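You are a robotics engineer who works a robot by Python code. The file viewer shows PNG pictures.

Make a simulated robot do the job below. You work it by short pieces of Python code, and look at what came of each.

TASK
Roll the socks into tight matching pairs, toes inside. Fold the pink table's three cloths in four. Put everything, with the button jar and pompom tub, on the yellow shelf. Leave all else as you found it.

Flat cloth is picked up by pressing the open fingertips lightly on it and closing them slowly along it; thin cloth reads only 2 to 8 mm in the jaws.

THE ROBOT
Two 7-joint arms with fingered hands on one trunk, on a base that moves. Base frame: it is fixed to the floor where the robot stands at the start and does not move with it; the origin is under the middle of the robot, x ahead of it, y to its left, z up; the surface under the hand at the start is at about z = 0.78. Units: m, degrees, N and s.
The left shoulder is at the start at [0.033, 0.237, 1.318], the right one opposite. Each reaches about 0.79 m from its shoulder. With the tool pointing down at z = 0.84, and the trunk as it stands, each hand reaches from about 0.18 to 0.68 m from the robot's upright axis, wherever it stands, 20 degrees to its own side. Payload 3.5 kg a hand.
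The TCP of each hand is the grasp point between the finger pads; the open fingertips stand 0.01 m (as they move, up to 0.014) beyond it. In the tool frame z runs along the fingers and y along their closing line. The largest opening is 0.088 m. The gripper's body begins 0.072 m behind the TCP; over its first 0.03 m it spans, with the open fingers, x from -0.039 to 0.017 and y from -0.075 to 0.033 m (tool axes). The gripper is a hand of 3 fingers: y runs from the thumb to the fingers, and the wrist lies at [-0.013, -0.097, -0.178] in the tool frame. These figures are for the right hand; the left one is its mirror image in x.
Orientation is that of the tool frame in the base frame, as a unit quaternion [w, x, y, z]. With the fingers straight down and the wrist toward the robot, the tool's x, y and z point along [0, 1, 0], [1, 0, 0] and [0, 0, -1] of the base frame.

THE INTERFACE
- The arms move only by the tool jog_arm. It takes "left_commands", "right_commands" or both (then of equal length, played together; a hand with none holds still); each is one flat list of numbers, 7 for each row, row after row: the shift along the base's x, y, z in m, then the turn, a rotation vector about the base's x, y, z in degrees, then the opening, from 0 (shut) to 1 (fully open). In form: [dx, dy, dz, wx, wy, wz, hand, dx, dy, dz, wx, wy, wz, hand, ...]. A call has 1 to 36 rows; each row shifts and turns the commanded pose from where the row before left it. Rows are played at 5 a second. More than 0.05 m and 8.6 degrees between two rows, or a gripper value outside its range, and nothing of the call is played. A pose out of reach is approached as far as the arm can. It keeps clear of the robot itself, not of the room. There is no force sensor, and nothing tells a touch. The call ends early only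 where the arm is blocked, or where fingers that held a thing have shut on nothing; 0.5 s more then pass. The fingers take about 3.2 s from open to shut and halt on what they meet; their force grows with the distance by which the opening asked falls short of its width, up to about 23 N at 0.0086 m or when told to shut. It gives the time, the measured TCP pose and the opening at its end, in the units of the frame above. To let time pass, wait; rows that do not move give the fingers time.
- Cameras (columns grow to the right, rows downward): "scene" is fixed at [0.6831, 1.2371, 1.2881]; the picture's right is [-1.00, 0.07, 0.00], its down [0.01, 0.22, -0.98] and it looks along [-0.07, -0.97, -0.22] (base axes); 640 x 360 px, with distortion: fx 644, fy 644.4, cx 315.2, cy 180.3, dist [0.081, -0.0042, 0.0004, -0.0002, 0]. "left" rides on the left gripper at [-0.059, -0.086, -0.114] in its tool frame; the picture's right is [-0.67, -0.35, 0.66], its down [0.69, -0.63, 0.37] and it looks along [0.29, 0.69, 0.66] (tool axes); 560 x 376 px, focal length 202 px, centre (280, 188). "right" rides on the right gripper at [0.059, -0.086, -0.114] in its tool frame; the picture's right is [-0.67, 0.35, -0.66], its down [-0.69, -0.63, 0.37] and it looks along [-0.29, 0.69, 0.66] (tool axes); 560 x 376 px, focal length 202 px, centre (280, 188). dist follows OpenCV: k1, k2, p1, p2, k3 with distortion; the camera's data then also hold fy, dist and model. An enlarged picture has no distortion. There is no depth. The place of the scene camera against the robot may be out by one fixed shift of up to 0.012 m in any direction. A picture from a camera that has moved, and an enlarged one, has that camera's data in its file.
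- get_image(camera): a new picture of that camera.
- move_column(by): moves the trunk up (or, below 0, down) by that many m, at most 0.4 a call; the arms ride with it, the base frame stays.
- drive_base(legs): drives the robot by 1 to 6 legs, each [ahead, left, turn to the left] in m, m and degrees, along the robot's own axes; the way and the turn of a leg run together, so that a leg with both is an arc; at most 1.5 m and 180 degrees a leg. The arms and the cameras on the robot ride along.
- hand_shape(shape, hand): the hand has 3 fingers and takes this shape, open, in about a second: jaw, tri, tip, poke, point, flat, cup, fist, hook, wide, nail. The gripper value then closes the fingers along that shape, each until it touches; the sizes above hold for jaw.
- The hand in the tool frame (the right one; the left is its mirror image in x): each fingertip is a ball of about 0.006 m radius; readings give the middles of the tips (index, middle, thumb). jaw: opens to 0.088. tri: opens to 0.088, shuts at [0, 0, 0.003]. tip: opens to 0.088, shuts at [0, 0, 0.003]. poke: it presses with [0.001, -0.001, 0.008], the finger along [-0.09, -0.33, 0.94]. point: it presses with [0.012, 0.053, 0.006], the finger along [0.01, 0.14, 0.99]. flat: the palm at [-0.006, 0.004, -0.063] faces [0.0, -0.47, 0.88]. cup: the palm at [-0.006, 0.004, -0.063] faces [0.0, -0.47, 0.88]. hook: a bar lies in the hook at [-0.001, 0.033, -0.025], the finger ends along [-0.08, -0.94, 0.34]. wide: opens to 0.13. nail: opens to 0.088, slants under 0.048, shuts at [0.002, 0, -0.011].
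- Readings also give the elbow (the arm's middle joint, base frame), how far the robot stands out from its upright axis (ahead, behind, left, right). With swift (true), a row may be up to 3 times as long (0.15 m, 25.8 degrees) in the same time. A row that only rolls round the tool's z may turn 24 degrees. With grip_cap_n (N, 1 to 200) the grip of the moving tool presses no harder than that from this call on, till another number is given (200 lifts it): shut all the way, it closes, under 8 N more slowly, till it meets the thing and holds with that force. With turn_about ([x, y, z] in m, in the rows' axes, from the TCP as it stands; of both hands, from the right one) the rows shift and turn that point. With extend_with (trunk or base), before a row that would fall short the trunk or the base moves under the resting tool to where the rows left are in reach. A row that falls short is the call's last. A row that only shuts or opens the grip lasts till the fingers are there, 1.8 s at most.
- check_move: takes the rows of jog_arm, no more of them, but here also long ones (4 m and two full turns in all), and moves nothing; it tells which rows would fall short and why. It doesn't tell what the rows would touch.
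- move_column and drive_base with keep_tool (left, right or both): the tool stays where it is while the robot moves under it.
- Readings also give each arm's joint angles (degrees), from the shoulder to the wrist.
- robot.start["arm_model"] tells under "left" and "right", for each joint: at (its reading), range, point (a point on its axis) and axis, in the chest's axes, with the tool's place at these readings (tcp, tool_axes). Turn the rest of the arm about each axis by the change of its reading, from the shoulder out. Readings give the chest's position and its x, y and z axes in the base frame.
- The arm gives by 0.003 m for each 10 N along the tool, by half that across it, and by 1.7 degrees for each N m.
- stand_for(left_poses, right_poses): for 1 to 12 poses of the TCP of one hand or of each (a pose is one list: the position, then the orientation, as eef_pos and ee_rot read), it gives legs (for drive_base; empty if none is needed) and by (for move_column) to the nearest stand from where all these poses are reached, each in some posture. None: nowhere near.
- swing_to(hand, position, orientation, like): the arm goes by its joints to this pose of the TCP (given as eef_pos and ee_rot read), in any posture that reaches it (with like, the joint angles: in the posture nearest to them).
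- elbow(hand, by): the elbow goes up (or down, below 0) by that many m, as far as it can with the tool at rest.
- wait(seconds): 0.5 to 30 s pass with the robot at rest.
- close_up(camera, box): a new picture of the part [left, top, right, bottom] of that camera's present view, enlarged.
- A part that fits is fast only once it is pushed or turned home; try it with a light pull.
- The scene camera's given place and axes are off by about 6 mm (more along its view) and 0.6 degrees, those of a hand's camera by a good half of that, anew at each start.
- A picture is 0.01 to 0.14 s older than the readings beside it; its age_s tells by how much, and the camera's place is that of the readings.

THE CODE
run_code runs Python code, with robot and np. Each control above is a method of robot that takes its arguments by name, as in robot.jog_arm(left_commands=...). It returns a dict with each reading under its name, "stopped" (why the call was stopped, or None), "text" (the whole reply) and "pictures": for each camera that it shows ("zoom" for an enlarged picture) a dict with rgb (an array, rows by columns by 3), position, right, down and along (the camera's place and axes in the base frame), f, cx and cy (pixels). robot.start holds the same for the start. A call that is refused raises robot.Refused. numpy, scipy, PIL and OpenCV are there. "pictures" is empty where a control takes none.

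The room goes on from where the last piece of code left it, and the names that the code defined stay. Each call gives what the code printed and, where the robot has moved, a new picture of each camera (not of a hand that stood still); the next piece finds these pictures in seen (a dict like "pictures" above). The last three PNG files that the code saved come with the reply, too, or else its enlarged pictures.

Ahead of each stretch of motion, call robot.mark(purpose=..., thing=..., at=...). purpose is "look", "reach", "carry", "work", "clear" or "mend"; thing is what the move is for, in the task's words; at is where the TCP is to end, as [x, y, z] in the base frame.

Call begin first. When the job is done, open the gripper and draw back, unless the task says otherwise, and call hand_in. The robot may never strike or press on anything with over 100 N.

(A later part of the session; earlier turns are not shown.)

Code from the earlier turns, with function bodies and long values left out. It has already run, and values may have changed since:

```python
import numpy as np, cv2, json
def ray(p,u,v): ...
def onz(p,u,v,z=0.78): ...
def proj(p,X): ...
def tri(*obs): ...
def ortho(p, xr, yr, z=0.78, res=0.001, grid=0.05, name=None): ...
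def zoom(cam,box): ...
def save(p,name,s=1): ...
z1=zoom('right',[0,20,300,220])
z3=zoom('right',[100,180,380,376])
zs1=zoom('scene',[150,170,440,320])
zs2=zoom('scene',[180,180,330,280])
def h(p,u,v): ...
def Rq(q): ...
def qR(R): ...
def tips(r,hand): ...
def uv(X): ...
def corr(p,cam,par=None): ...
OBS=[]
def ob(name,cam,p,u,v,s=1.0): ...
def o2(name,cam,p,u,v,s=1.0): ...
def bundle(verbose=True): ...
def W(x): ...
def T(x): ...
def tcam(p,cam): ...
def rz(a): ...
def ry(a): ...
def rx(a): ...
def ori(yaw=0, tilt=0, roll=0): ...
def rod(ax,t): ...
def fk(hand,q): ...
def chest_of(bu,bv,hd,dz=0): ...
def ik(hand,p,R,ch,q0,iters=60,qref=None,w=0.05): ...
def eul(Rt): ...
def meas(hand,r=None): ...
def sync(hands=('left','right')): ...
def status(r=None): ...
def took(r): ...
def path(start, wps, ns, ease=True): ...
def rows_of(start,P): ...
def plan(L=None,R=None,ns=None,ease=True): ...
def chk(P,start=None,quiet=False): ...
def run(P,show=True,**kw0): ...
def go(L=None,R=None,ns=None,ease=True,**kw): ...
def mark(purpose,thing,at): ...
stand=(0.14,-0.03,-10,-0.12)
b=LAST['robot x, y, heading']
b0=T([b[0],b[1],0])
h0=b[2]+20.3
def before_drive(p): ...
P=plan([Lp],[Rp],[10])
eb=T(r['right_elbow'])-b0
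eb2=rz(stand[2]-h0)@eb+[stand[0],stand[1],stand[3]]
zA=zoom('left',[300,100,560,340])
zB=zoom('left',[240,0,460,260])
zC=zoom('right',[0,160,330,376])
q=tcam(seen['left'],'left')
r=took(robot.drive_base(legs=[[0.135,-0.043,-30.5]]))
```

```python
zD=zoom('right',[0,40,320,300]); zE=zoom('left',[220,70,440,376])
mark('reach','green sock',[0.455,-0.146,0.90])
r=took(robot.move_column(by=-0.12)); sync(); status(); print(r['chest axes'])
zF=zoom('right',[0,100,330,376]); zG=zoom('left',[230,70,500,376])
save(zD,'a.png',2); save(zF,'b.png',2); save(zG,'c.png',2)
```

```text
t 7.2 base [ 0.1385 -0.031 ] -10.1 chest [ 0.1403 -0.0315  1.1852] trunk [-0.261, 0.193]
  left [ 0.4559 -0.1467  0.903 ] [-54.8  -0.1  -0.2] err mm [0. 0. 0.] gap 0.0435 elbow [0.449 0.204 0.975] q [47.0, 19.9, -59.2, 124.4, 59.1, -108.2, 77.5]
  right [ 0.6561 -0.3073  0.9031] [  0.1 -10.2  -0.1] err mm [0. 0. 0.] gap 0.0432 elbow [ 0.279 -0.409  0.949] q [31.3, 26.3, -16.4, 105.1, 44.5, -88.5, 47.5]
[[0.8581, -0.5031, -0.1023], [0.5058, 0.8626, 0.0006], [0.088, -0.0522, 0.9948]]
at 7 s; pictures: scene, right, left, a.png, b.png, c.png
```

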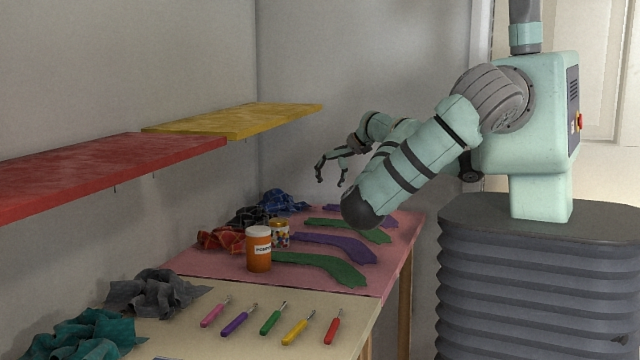

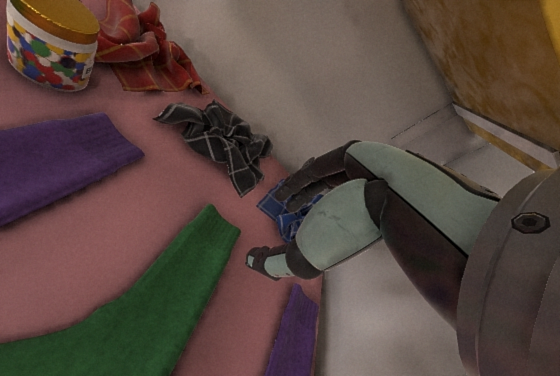

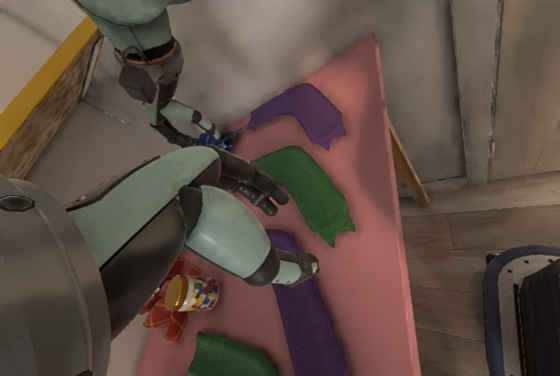

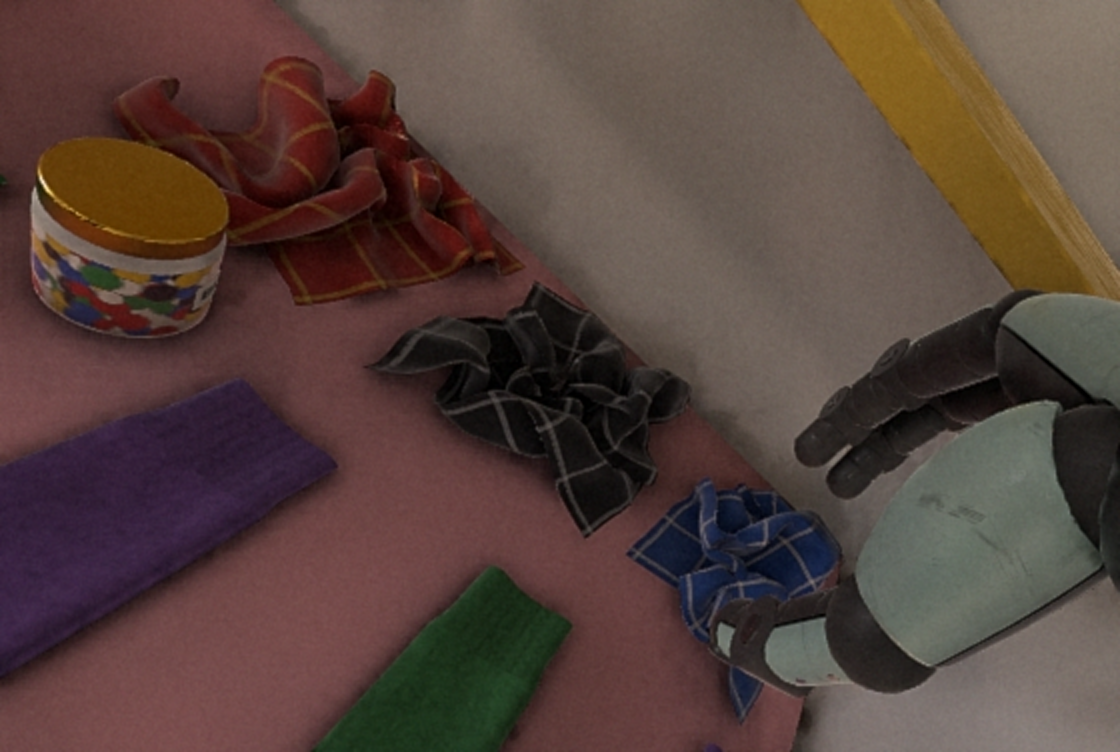

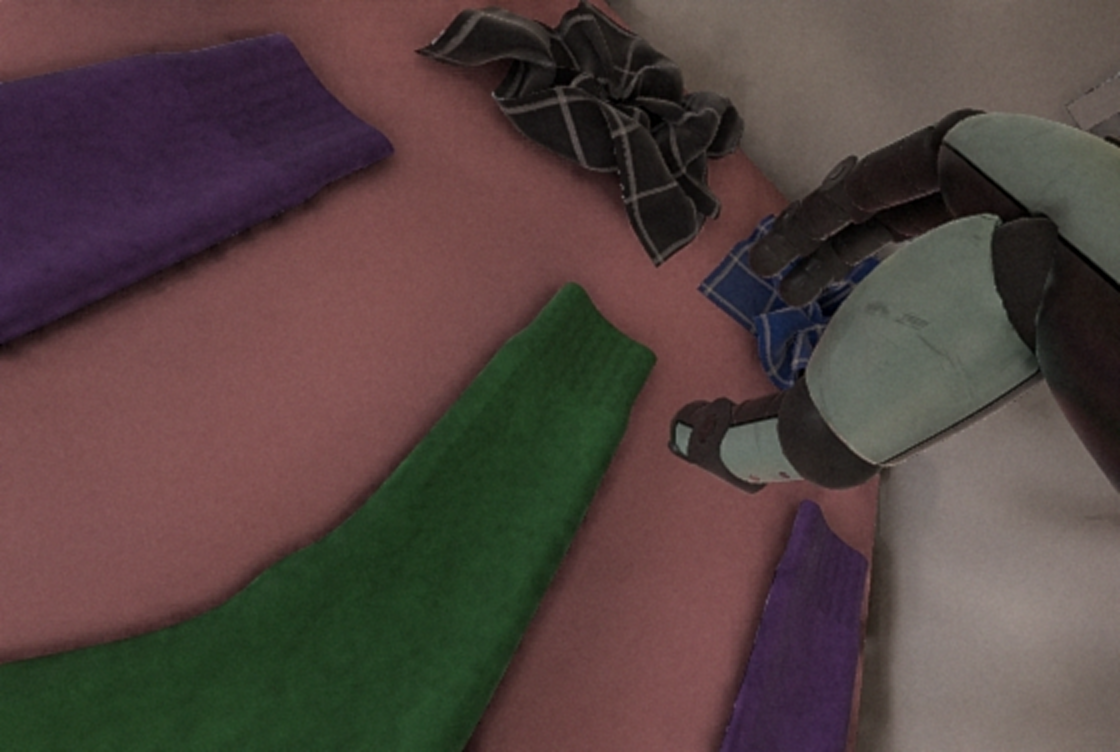

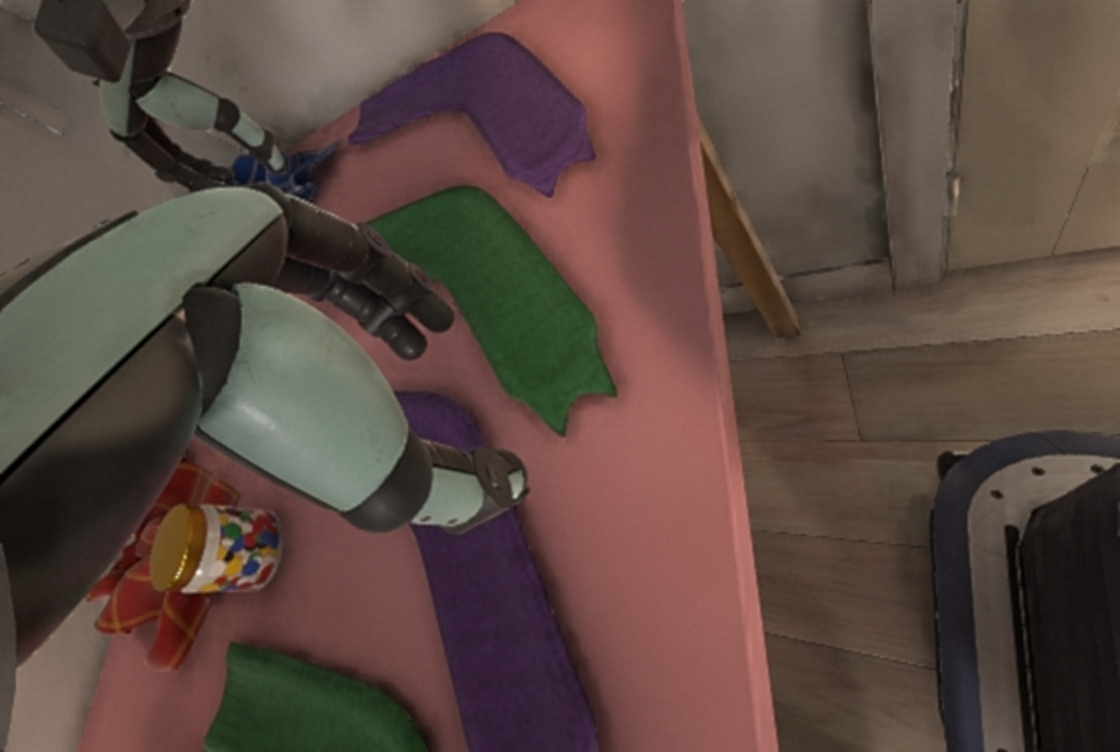

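```python
o2('jar','right',zD,133,186,2); o2('jar','left',zG,172,549,1.5)
o2('bk1','right',zD,365,368); o2('bk1','right',zF,415,51); o2('bk1','right',z1,984,566); o2('bk1','right',zC,970,573,1.5)
o2('bk2','right',zD,585,537); o2('bk2','right',zF,657,266); o2('bk2','right',z3,769,156); o2('bk2','left',zB,422,238)
o2('bl1','right',zD,627,553); o2('bl1','right',zF,698,289); o2('bl1','left',zB,429,217); ob('bl1','scene',zs2,443,134,2)
o2('bl2','right',zD,741,724); o2('bl2','right',z3,862,386); o2('bl2','scene',b if isinstance(b,dict) else zs2,0,0) if False else None; ob('bl2','scene',zs2,540,98,2)
o2('rd1','right',zD,296,304); o2('rd1','right',z1,953,507); o2('rd1','left',zG,240,497)
o2('g2a','left',zG,563,437); o2('g2b','left',zG,616,396); o2('p2a','left',zG,551,197); o2('p2b','left',zG,595,157)
o2('g2ca','right',zF,572,283,2); o2('g2ca','right',zD,495,567,2); o2('g2ca','right',z3,708,152,2); o2('g2ca','left',zB,442,252,2)
o2('g2cb','right',zF,657,357,2); o2('g2cb','right',zD,571,625,2); o2('g2cb','left',zB,464,210,2)
P3=bundle()
ortho(tcam(seen['right'],'right'),(0.5,0.95),(-0.55,0.0),z=0.787,res=0.0006,name='a.png')
ortho(tcam(zG,'left'),(0.38,0.8),(-0.55,0.1),z=0.787,res=0.0006,name='b.png')
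```

```text
scene [ 8.6525 -3.1628  5.9282] [0.2814 0.1157 0.0986]
left [-3.1845 -0.0377  6.4901] [-0.0462 -0.0212 -0.0586]
right [0.4159 0.8197 4.011 ] [-0.2361 -0.6163  0.0874]
bk1 [ 0.6706 -0.4103  0.7852] [ 0.7713 -0.1522  0.7852] [[-0.2, 0.0], [0.6, -0.0], [-0.2, -0.6], [-0.6, 0.4]]
bk2 [ 0.622  -0.5562  0.7849] [ 0.7764 -0.3059  0.7849] [[0.1, 0.4], [0.1, -0.5], [0.0, -0.2], [0.7, 0.1]]
bl1 [ 0.6213 -0.5863  0.7845] [ 0.7861 -0.3343  0.7845] [[-0.4, 0.9], [0.3, -0.4], [0.2, 0.1], [-0.5, -0.2]]
bl2 [ 0.5346 -0.6904  0.7855] [ 0.7409 -0.4621  0.7855] [[-0.4, 0.5], [0.4, -0.1], [-0.4, -0.0]]
cuffa [ 0.6967 -0.2164  0.7915] [0.7285 0.0388 0.7915] [[-0.6, 0.1], [-0.2, -1.1], [-0.0, 0.1]]
cuffb [ 0.6801 -0.268   0.7882] [ 0.7308 -0.0154  0.7882] [[-0.1, -0.1], [-0.3, -0.5], [-0.2, 0.3]]
g2a [ 0.4012 -0.3108  0.7852] [ 0.4841 -0.1523  0.7852] [[0.1, 0.3], [-0.3, -0.5], [0.3, 0.4], [0.1, 0.3]]
g2b [ 0.3689 -0.3185  0.7865] [ 0.4564 -0.1708  0.7865] [[0.1, -0.0], [0.0, -0.1], [-0.0, 0.2], [0.1, -0.0]]
g2ca [ 0.5818 -0.5089  0.7928] [ 0.7222 -0.2755  0.7928] [[0.2, 0.0], [-0.2, 0.1], [0.1, 0.0], [-0.3, 0.3]]
g2cb [ 0.5645 -0.5594  0.7909] [ 0.7235 -0.3289  0.7909] [[-0.1, -0.2], [0.1, 0.0], [0.3, -0.1]]
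greyc [ 0.7954 -0.0586  0.7839] [0.7664 0.221  0.7839] [[-0.3, -0.4], [0.7, 0.0], [-0.1, 0.2], [0.4, 0.1]]
jar [ 0.6536 -0.3204  0.8515] [ 0.7242 -0.0738  0.8515] [[0.3, -0.5], [1.2, -0.5], [1.4, -0.0], [-0.6, 0.5], [-1.7, -2.3], [0.8, 1.8], [-0.2, -0.2]]
p1a [ 0.4664 -0.1613  0.7853] [0.4934 0.0106 0.7853] [[-0.3, 0.2], [0.2, 0.1], [-2.5, -0.5]]
p1b [ 0.434  -0.1657  0.7875] [ 0.4645 -0.0049  0.7875] [[-0.2, -0.7], [-0.0, -0.2], [0.3, 0.7]]
p2a [ 0.359  -0.4487  0.7848] [ 0.4924 -0.2963  0.7848] [[-0.3, 0.5], [-0.7, -0.3], [0.0, 0.0], [-0.1, 0.4]]
p2b [ 0.3258 -0.4532  0.7869] [ 0.4628 -0.3121  0.7869] [[0.0, 0.2], [0.2, -0.1], [-0.3, 0.5]]
rbr [ 0.9726 -0.1506  1.0995] [0.9644 0.1962 1.0995] [[-0.3, -0.3], [0.1, 0.4]]
rd1 [ 0.6904 -0.3691  0.7843] [ 0.7756 -0.1066  0.7843] [[-0.0, 0.3], [0.1, 0.1], [-0.3, 0.4]]
rfr [ 0.7605 -0.0719  1.1002] [0.7382 0.1964 1.1002] [[0.4, 0.3], [-0.1, -0.3]]
sflb [ 0.7434 -0.1196  1.0839] [0.7388 0.1457 1.0839] [[0.0, 0.0], [-0.0, -0.0]]
sflt [ 0.7437 -0.1201  1.1004] [0.7392 0.1454 1.1004] [[0.0, 0.0], [-0.0, -0.0]]
tbl [ 0.9335 -0.1706  0.7855] [0.9347 0.1638 0.7855] [[1.1, -0.3], [0.1, 0.1], [-1.0, 0.2]]
tfl [0.4512 0.0142 0.7809] [0.4182 0.1699 0.7809] [[-0.1, 0.1], [0.6, 0.3], [-0.4, -0.4]]
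toea [ 0.5079 -0.0242  0.7852] [0.4848 0.1535 0.7852] [[-0.0, -0.0], [0.0, -0.1], [0.1, 0.0]]
toeb [ 0.4755 -0.0326  0.787 ] [0.4573 0.1344 0.787 ] [[-0.1, 0.0], [-0.0, -0.4], [0.0, 0.0]]
tub [ 0.7017 -0.1629  0.8771] [0.7146 0.0907 0.8771] [[1.2, 0.4], [-2.1, -0.2], [1.2, -0.2], [-0.8, -0.1]]
lth [[0.1, -0.3], [-0.0, -1.6]]
lmid [[-0.7, -0.0]]
rth [[0.5, 1.1], [2.3, -2.2]]
rind [[0.4, 1.1]]
at 7 s; pictures: a.png, b.png
```

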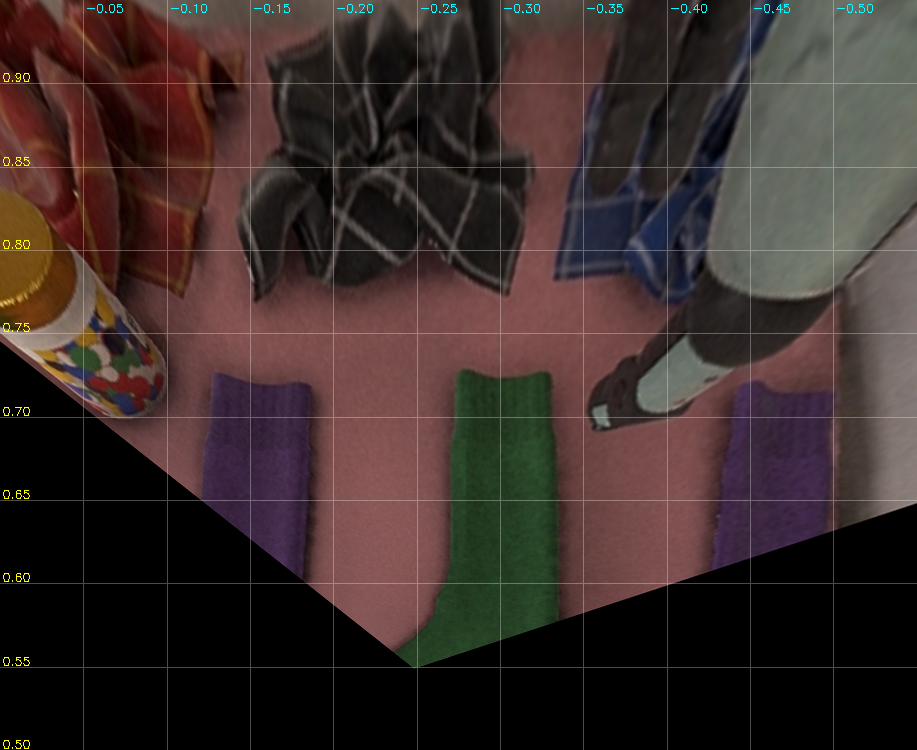

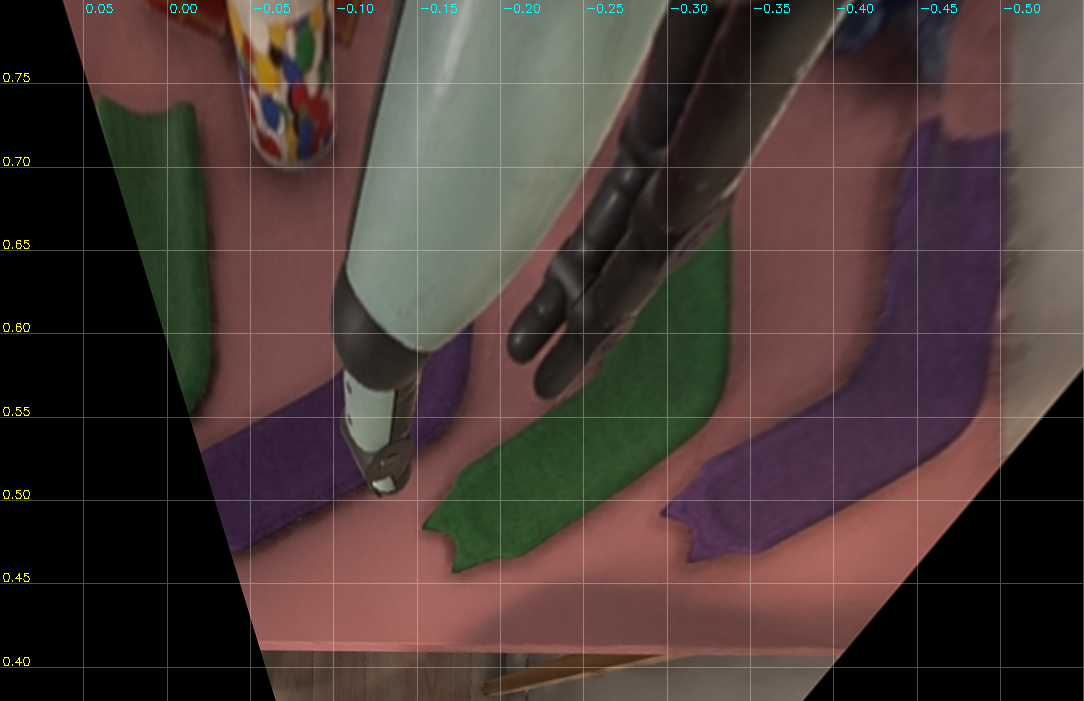

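```python
ZT=0.783
Lg=[0.486,-0.184,0.7935,-56,0,0,0.3]; Rg=[0.708,-0.302,0.7935,0,0,0,0.3]
def up(p,dz,**k):
    q=np.array(p,float); q[2]+=dz
    for n,v in k.items(): q[dict(u=0,v=1,z=2,yaw=3,tilt=4,roll=5,g=6)[n]]=v
    return q
P=plan([up(Lg,0.025),Lg],[up(Rg,0.025),Rg],[5,4]); chk(P)
mark('reach','green sock',Lg)
r=run(P); print(r['left_fingertips'],r['right_fingertips'])
save(zoom('left',[200,100,420,300]),'a.png',2); save(zoom('right',[140,100,360,300]),'b.png',2); save(zoom('scene',[280,180,420,270]),'c.png',2)
```

```text
left 9 rows, max step 0.0253 0.4
right 9 rows, max step 0.0259 2.8
every row is in reach
t 9.4 base [ 0.1385 -0.031 ] -10.1 chest [ 0.141  -0.0315  1.1853] trunk [-0.261, 0.193]
  left [ 0.4865 -0.1842  0.7926] [-55.9   0.1   0.2] err mm [ 0.5 -0.2 -0.9] gap 0.0278 elbow [0.429 0.191 0.956] q [43.6, 15.7, -66.2, 101.4, 41.0, -80.5, 61.4]
  right [ 0.7085 -0.3018  0.792 ] [ 0.2 -0.2 -0.1] err mm [ 0.5  0.2 -1.5] gap 0.0278 elbow [ 0.328 -0.376  0.964] q [40.4, 20.2, -22.6, 72.1, 40.5, -71.3, 37.1]
[[-0.0055, 0.0189, 0.0024], [0.0093, 0.0189, 0.0035], [0.0001, -0.0193, 0.0014]] [[0.0051, 0.019, 0.003], [-0.0087, 0.019, 0.0035], [-0.0006, -0.0185, 0.0017]]
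at 9 s; pictures: scene, right, left, a.png, b.png, c.png
```

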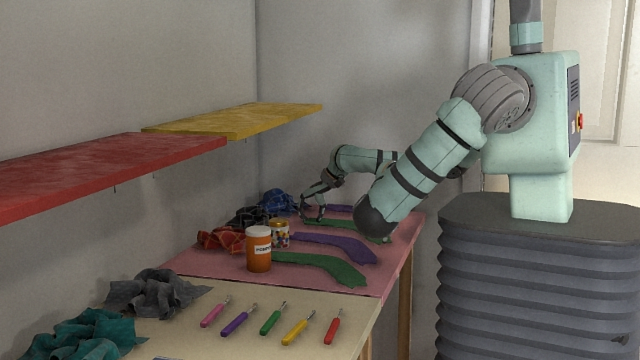

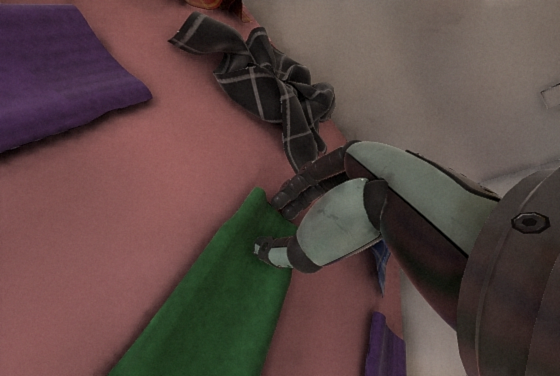

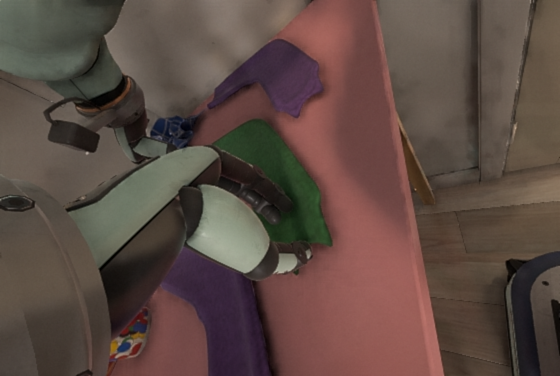

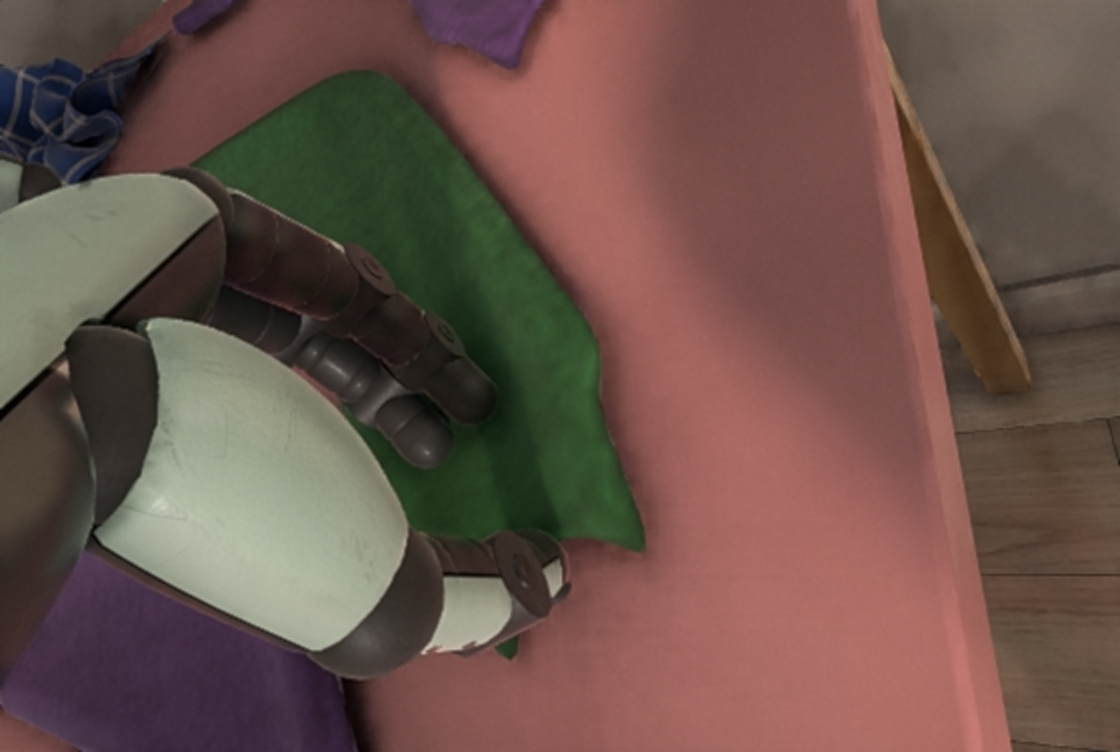

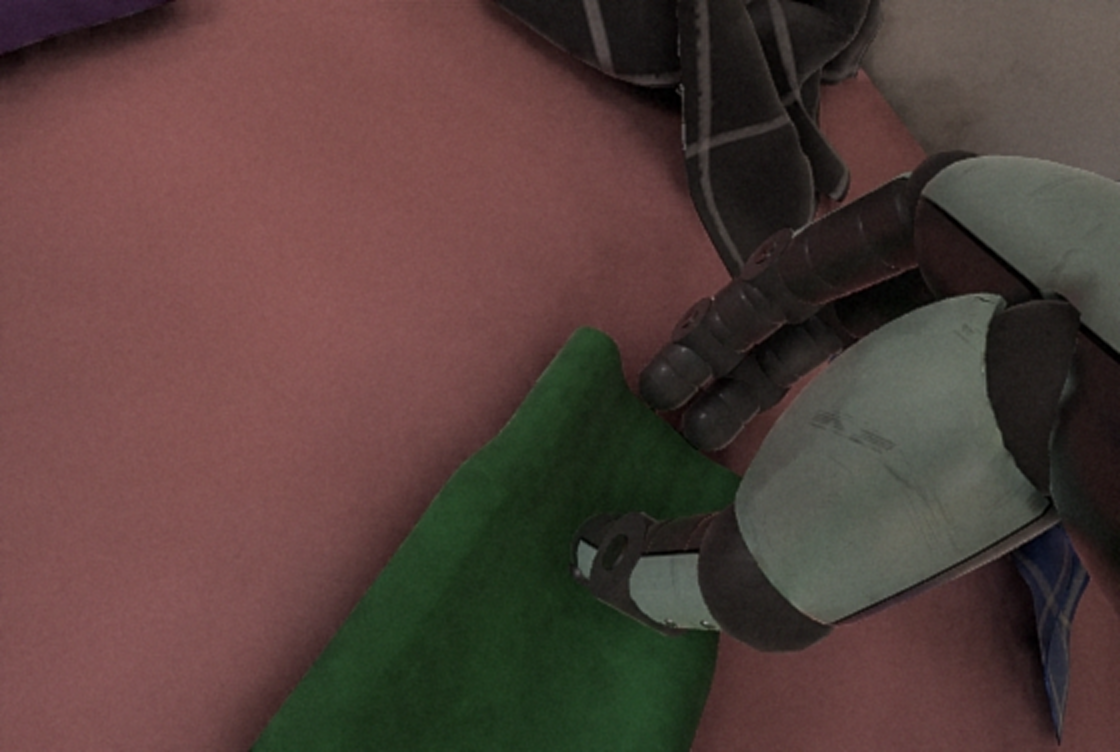

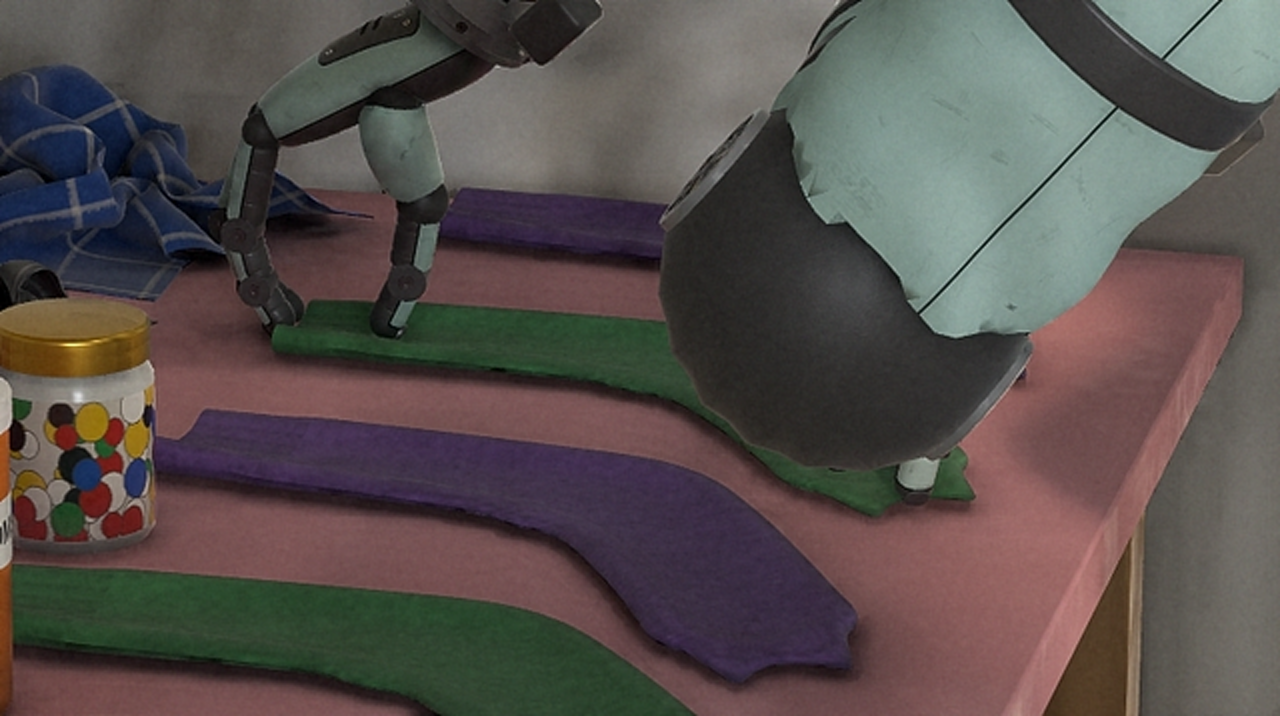

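```python
mark('reach','green sock',up(Lg,-0.0025))
r=go([up(Lg,-0.0025)],[up(Rg,-0.0025)],[1]); print(r['left_fingertips'],r['right_fingertips'])
r=go([up(Lg,-0.0025,g=0)],[up(Rg,-0.0025,g=0)],[5]); print(r['left_fingertips'],r['right_fingertips'])
def hands(l=True,r_=True,sc=None):
    if l: save(zoom('left',[200,110,400,310]),'a.png',1.5)
    if r_: save(zoom('right',[160,110,360,310]),'b.png',1.5)
    if sc: save(zoom('scene',sc),'c.png',2)
hands(sc=[280,180,420,270])
```

```text
t 10.0 base [ 0.1385 -0.031 ] -10.1 chest [ 0.1401 -0.0311  1.1854] trunk [-0.261, 0.193]
  left [ 0.4862 -0.1843  0.791 ] [-55.9  -0.1   0.2] err mm [ 0.2 -0.3 -0. ] gap 0.0278 elbow [0.428 0.19  0.955] q [43.5, 15.7, -66.3, 101.1, 40.6, -79.8, 61.2]
  right [ 0.7082 -0.3018  0.7911] [ 0.2 -0.2 -0.1] err mm [0.2 0.2 0.1] gap 0.0273 elbow [ 0.328 -0.376  0.964] q [40.4, 20.2, -22.7, 71.7, 40.3, -71.0, 36.9]
[[-0.0055, 0.0189, 0.0024], [0.0093, 0.0189, 0.0035], [0.0001, -0.0193, 0.0014]] [[0.0051, 0.019, 0.003], [-0.0087, 0.019, 0.0035], [-0.0006, -0.0185, 0.0017]]
t 12.5 base [ 0.1385 -0.031 ] -10.1 chest [ 0.1403 -0.0314  1.1853] trunk [-0.261, 0.193]
  left [ 0.4866 -0.184   0.7909] [-55.8  -0.    0.2] err mm [ 0.6 -0.  -0.1] gap 0.0003 elbow [0.428 0.19  0.955] q [43.5, 15.7, -66.3, 101.1, 40.7, -80.0, 61.2]
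  right [ 0.7079 -0.3019  0.79  ] [ 0.2 -0.2 -0.1] err mm [-0.1  0.1 -1. ] gap 0.0062 elbow [ 0.327 -0.375  0.964] q [40.3, 20.2, -22.7, 71.7, 40.2, -70.8, 36.9]
[[-0.0028, 0.007, 0.0023], [0.0098, 0.0047, 0.0019], [0.001, -0.0011, 0.0006]] [[0.0075, 0.0067, 0.0025], [-0.0075, 0.0058, 0.001], [0.0002, -0.0021, -0.0003]]
at 13 s; pictures: scene, right, left, a.png, b.png, c.png
```

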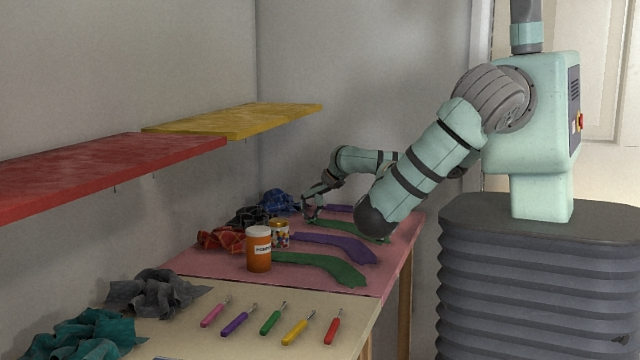

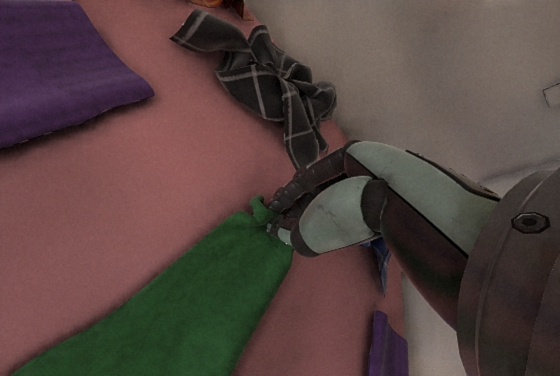

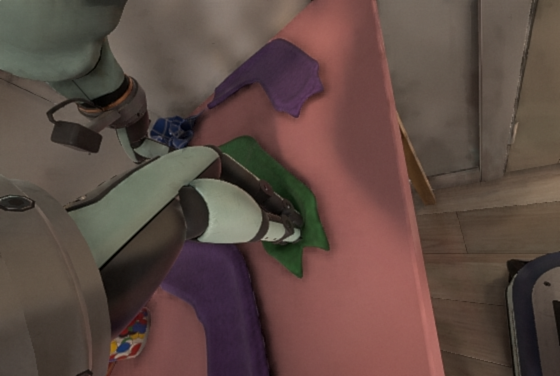

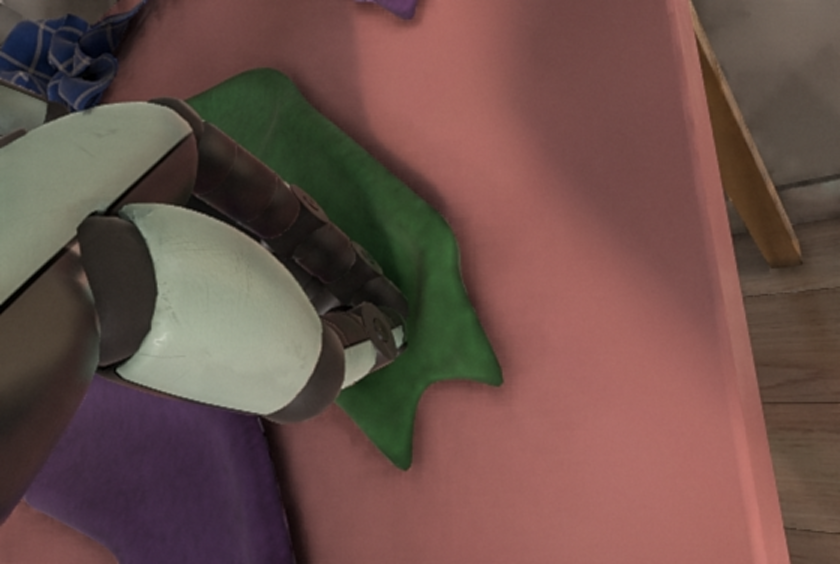

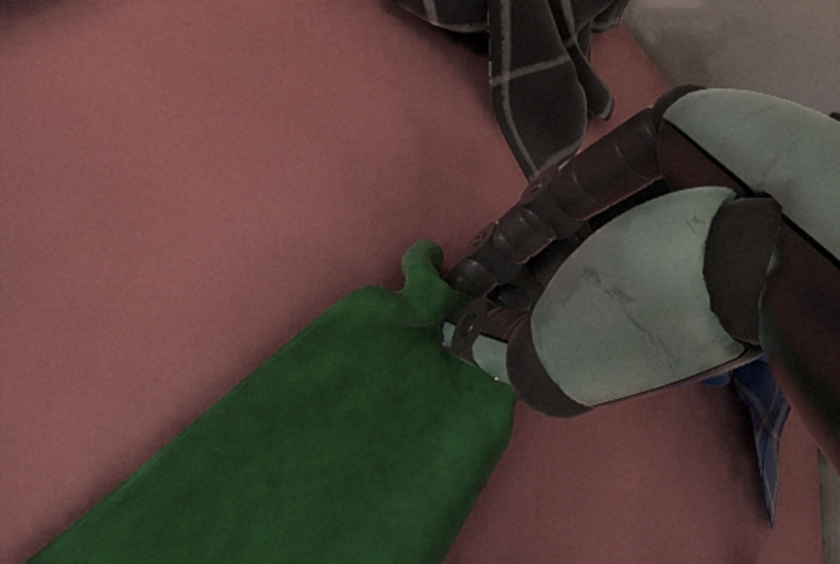

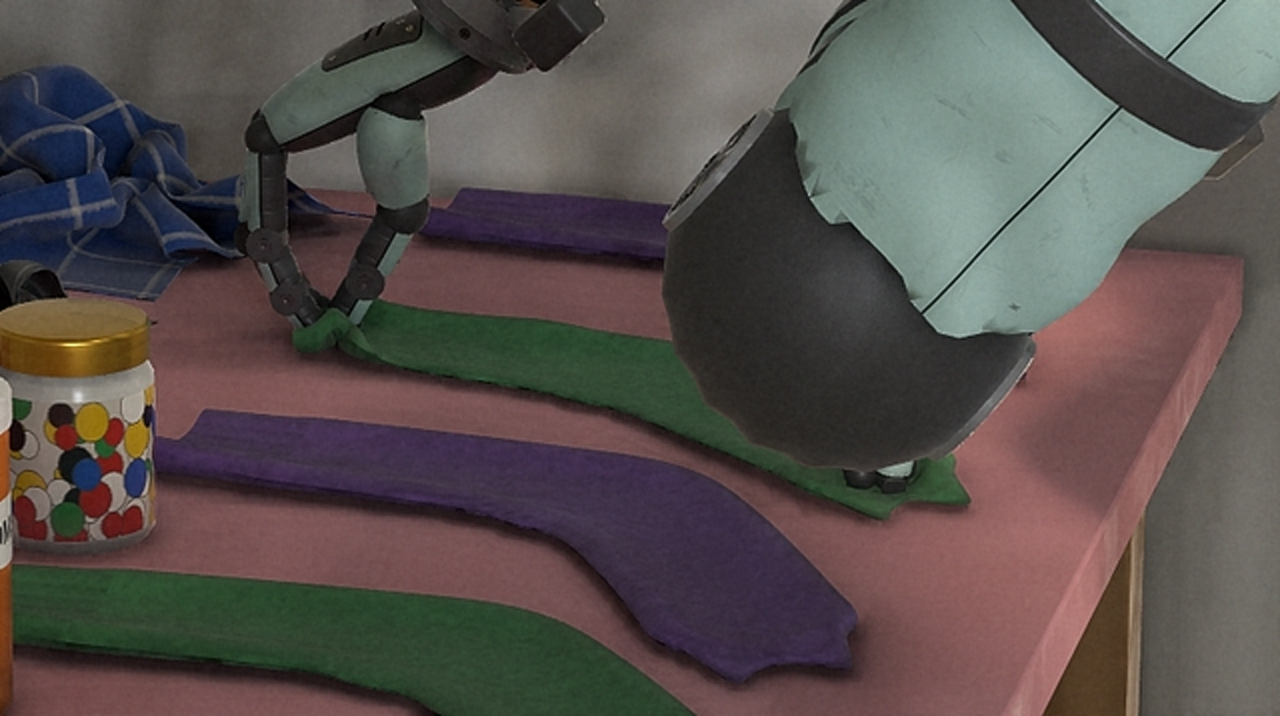

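```python
zl_=tcam(zoom('left',[200,110,400,310]),'left')
for px in [(430,381),(500,384),(406,469)]: print(onz(zl_,px[0]/1.5,px[1]/1.5,0.785))
Lg2=[0.488,-0.189,0.7885,-56,-3,0,0.36]
mark('mend','green sock',Lg2)
go([up(Lg2,0.009,g=0.06),up(Lg2,0.008,g=0.33),Lg2],None,[1,4,2])
d=np.array([np.cos(np.radians(-56)),np.sin(np.radians(-56))])
Lg3=up(Lg2,0,g=0); Lg3[:2]+=0.010*d
r=go([Lg3],None,[6],ease=False); print(r['left_fingertips'])
hands(r_=False,sc=[280,180,420,270])
```

```text
[ 0.4795 -0.1721  0.785 ]
[ 0.4605 -0.1708  0.785 ]
[ 0.4854 -0.152   0.785 ]
t 17.2 base [ 0.1385 -0.031 ] -10.1 chest [ 0.1396 -0.0308  1.1854] trunk [-0.261, 0.193]
  left [ 0.488  -0.1891  0.791 ] [-56.1  -2.9   0.1] err mm [ 0.  -0.1  2.5] gap 0.0308 elbow [0.424 0.193 0.953] q [42.7, 15.9, -66.6, 101.0, 36.9, -76.1, 60.4]
  right [ 0.7077 -0.3014  0.7906] [ 0.2 -0.3 -0.1] err mm [-0.3  0.6 -0.4] gap 0.0016 elbow [ 0.327 -0.375  0.964] q [40.4, 20.2, -22.7, 71.6, 40.3, -70.8, 36.9]
t 19.0 base [ 0.1385 -0.031 ] -10.1 chest [ 0.1402 -0.031   1.1853] trunk [-0.261, 0.193]
  left [ 0.4943 -0.1972  0.7894] [-56.1  -3.2   0.1] err mm [0.7 0.1 0.9] gap 0.0057 elbow [0.427 0.186 0.954] q [43.5, 14.8, -66.5, 98.7, 36.7, -74.7, 59.6]
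  right [ 0.708  -0.3015  0.7906] [ 0.2 -0.3 -0.1] err mm [-0.   0.5 -0.4] gap 0.0016 elbow [ 0.327 -0.375  0.964] q [40.4, 20.2, -22.7, 71.7, 40.3, -70.9, 36.9]
[[-0.0113, 0.0057, 0.0022], [0.0096, 0.005, 0.0008], [-0.0021, -0.0016, -0.0005]]
at 19 s; pictures: scene, right, left, a.png, c.png
```

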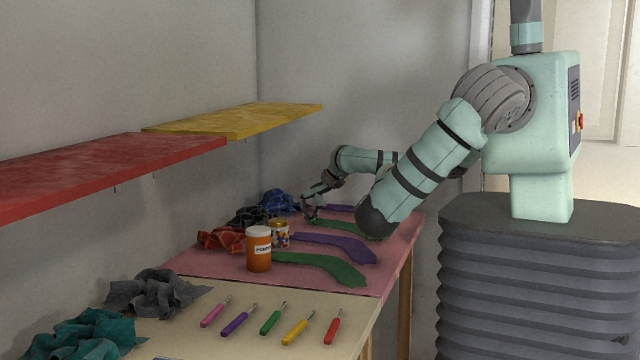

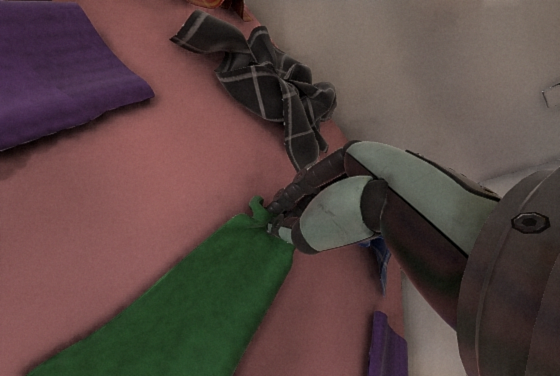

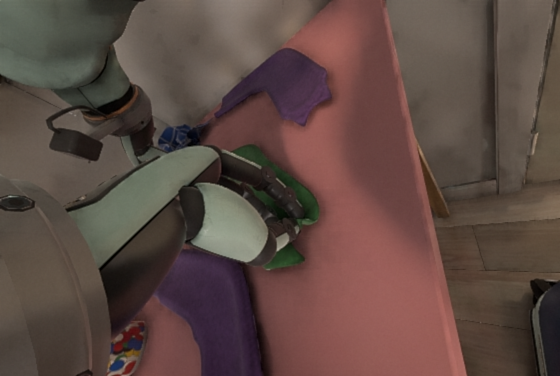

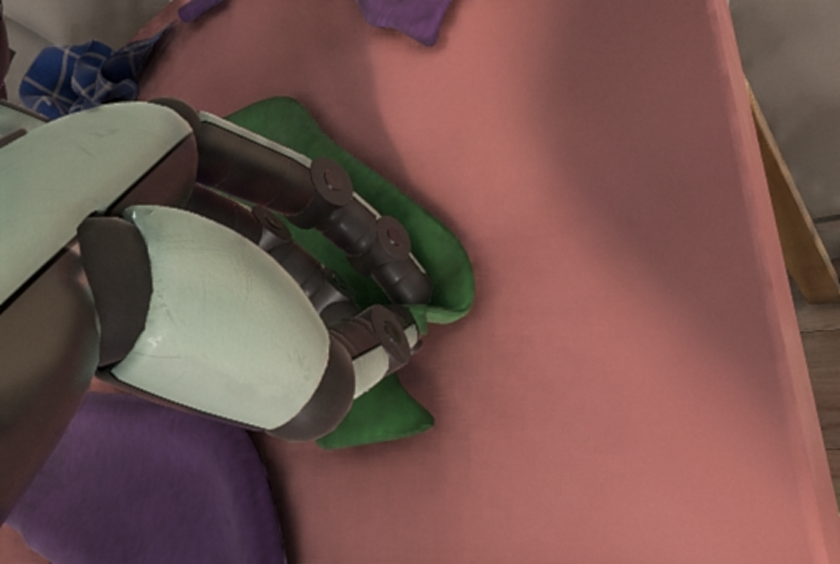

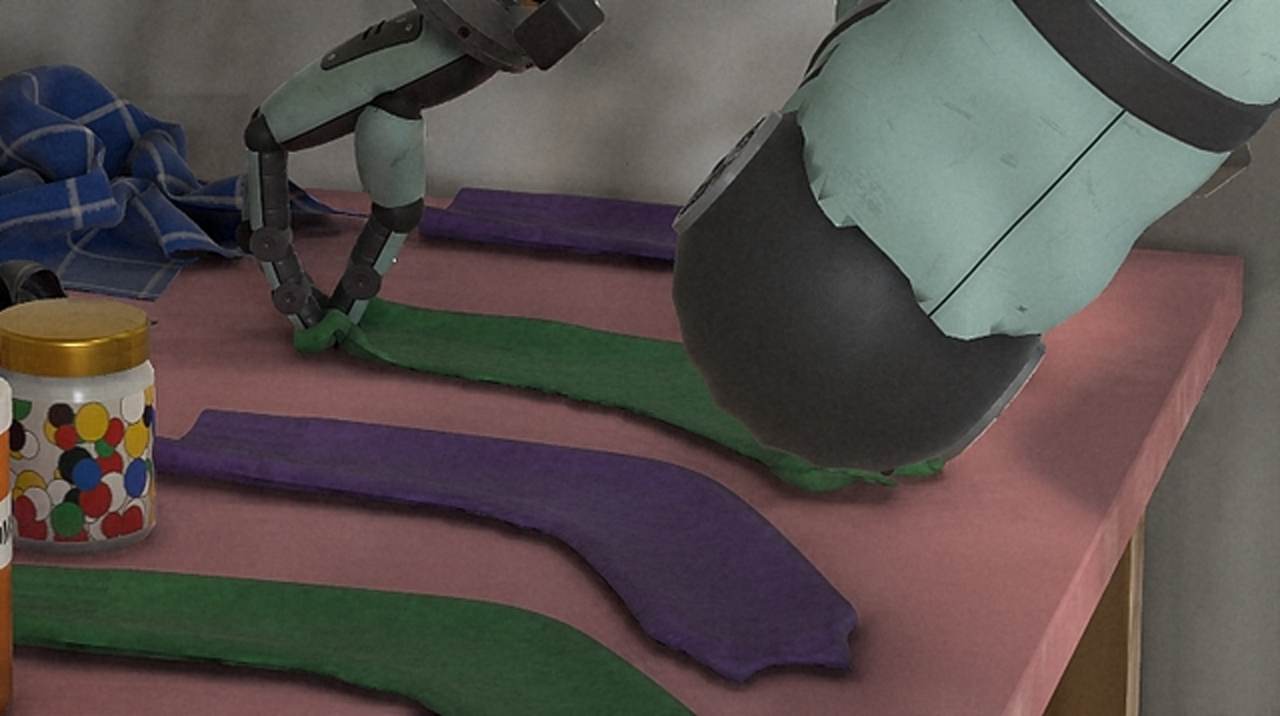

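```python
ZC=0.7912  # TCP height at which the tips touch the table
Lt=[0.495,0.108,0.797,-55,-3,0,0]; Rt=[0.697,0.011,0.797,0,-10,0,0]
P=plan([[0.494,-0.19,0.86,-56,-3,0,0],[0.494,-0.10,0.90,-56,-3,0,0],up(Lt,0.085,v=0.085)],
       [[0.698,-0.295,0.86,0,-4,0,0],[0.690,-0.20,0.90,0,-8,0,0],up(Rt,0.085,v=-0.012,u=0.685)],[4,4,7]); chk(P)
mark('carry','green sock',Lt)
r=run(P)
hands(sc=[220,160,400,300])
```

```text
left 15 rows, max step 0.0323 0.2
right 15 rows, max step 0.0328 1.2
every row is in reach
t 23.1 base [ 0.1385 -0.031 ] -10.1 chest [ 0.1409 -0.029   1.1848] trunk [-0.261, 0.193]
  left [0.4952 0.0849 0.8801] [-55.2  -3.    0.1] err mm [ 0.2 -0.1 -1.9] gap 0.0016 elbow [0.35  0.449 1.069] q [20.0, 69.4, -39.8, 140.8, 58.0, -62.4, 43.4]
  right [ 0.6853 -0.012   0.8806] [-0.  -9.9 -0.3] err mm [ 0.3  0.  -1.4] gap 0.0016 elbow [ 0.382 -0.248  0.993] q [54.9, -1.1, -47.7, 76.3, 26.1, -91.4, 82.1]
at 23 s; pictures: scene, right, left, a.png, b.png, c.png
```

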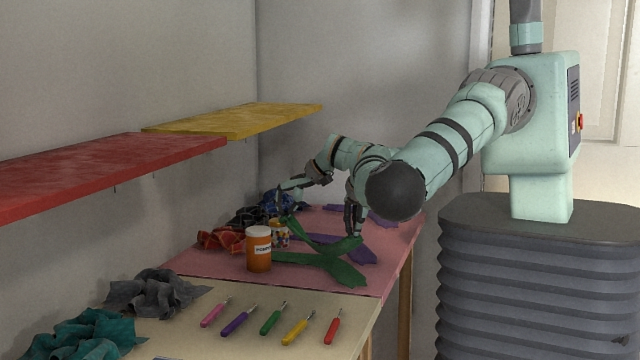

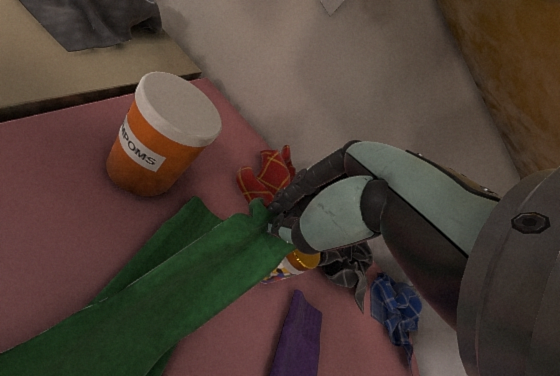

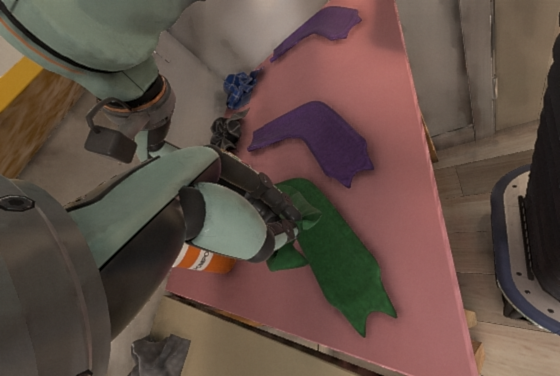

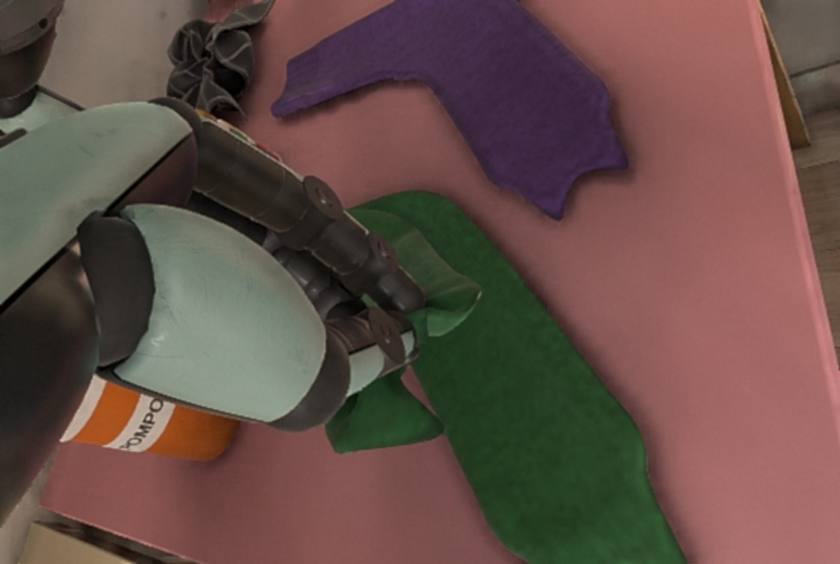

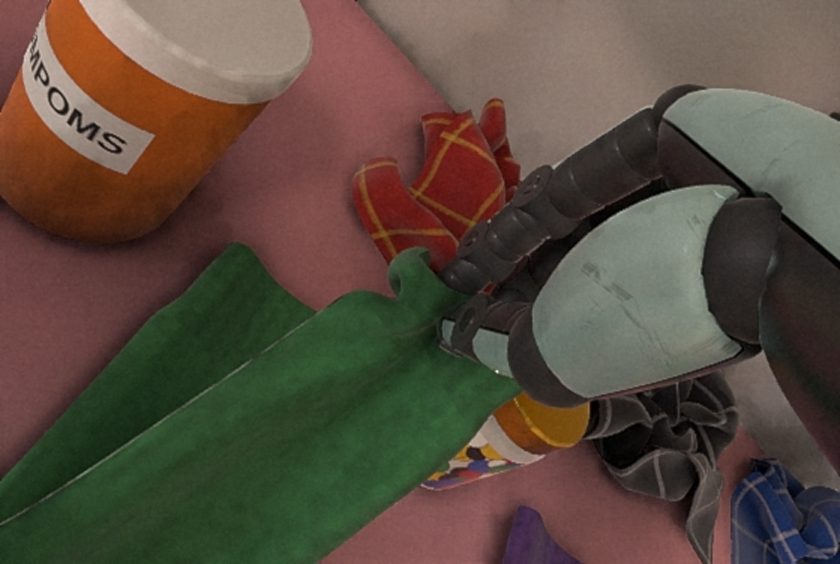

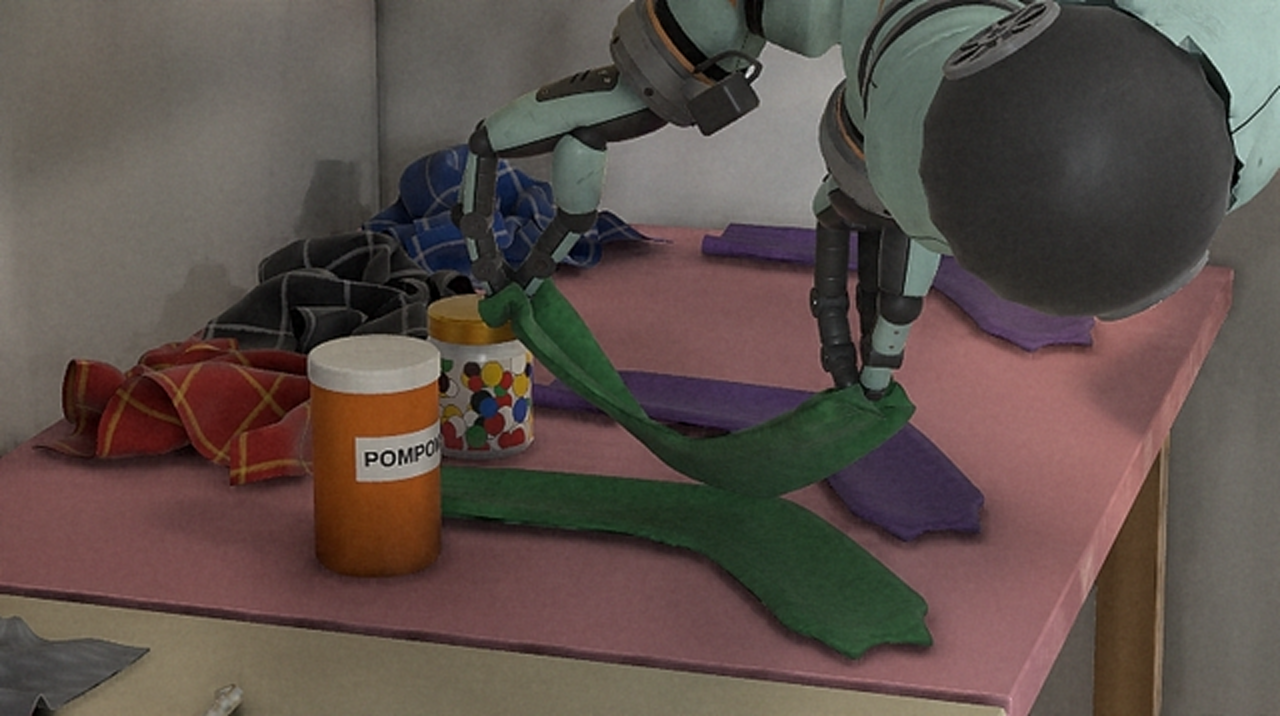

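```python
zs=tcam(zoom('scene',[220,160,400,300]),'scene')
for px in [(760,497),(715,437),(640,445),(655,420)]:
    o,d=ray(zs,px[0]/2,px[1]/2); print(px,[o+d*(vv-o[1])/d[1] for vv in (0.05,0.02,-0.01)])
save(zoom('right',[0,180,300,376]),'a.png',2)
ortho(tcam(seen['left'],'left'),(0.40,0.75),(-0.15,0.22),z=0.787,res=0.0005,name='b.png')
ortho(tcam(seen['right'],'right'),(0.45,0.8),(-0.15,0.22),z=0.82,res=0.0005,name='c.png')
```

```text
(760, 497) [array([0.5524, 0.05  , 0.8126]), array([0.5602, 0.02  , 0.8019]), array([ 0.568 , -0.01  ,  0.7912])]
(715, 437) [array([0.573 , 0.05  , 0.8384]), array([0.5812, 0.02  , 0.8282]), array([ 0.5895, -0.01  ,  0.8181])]
(640, 445) [array([0.6074, 0.05  , 0.8316]), array([0.6164, 0.02  , 0.8213]), array([ 0.6254, -0.01  ,  0.811 ])]
(655, 420) [array([0.6004, 0.05  , 0.8437]), array([0.6093, 0.02  , 0.8337]), array([ 0.6182, -0.01  ,  0.8237])]
at 23 s; pictures: a.png, b.png, c.png
```

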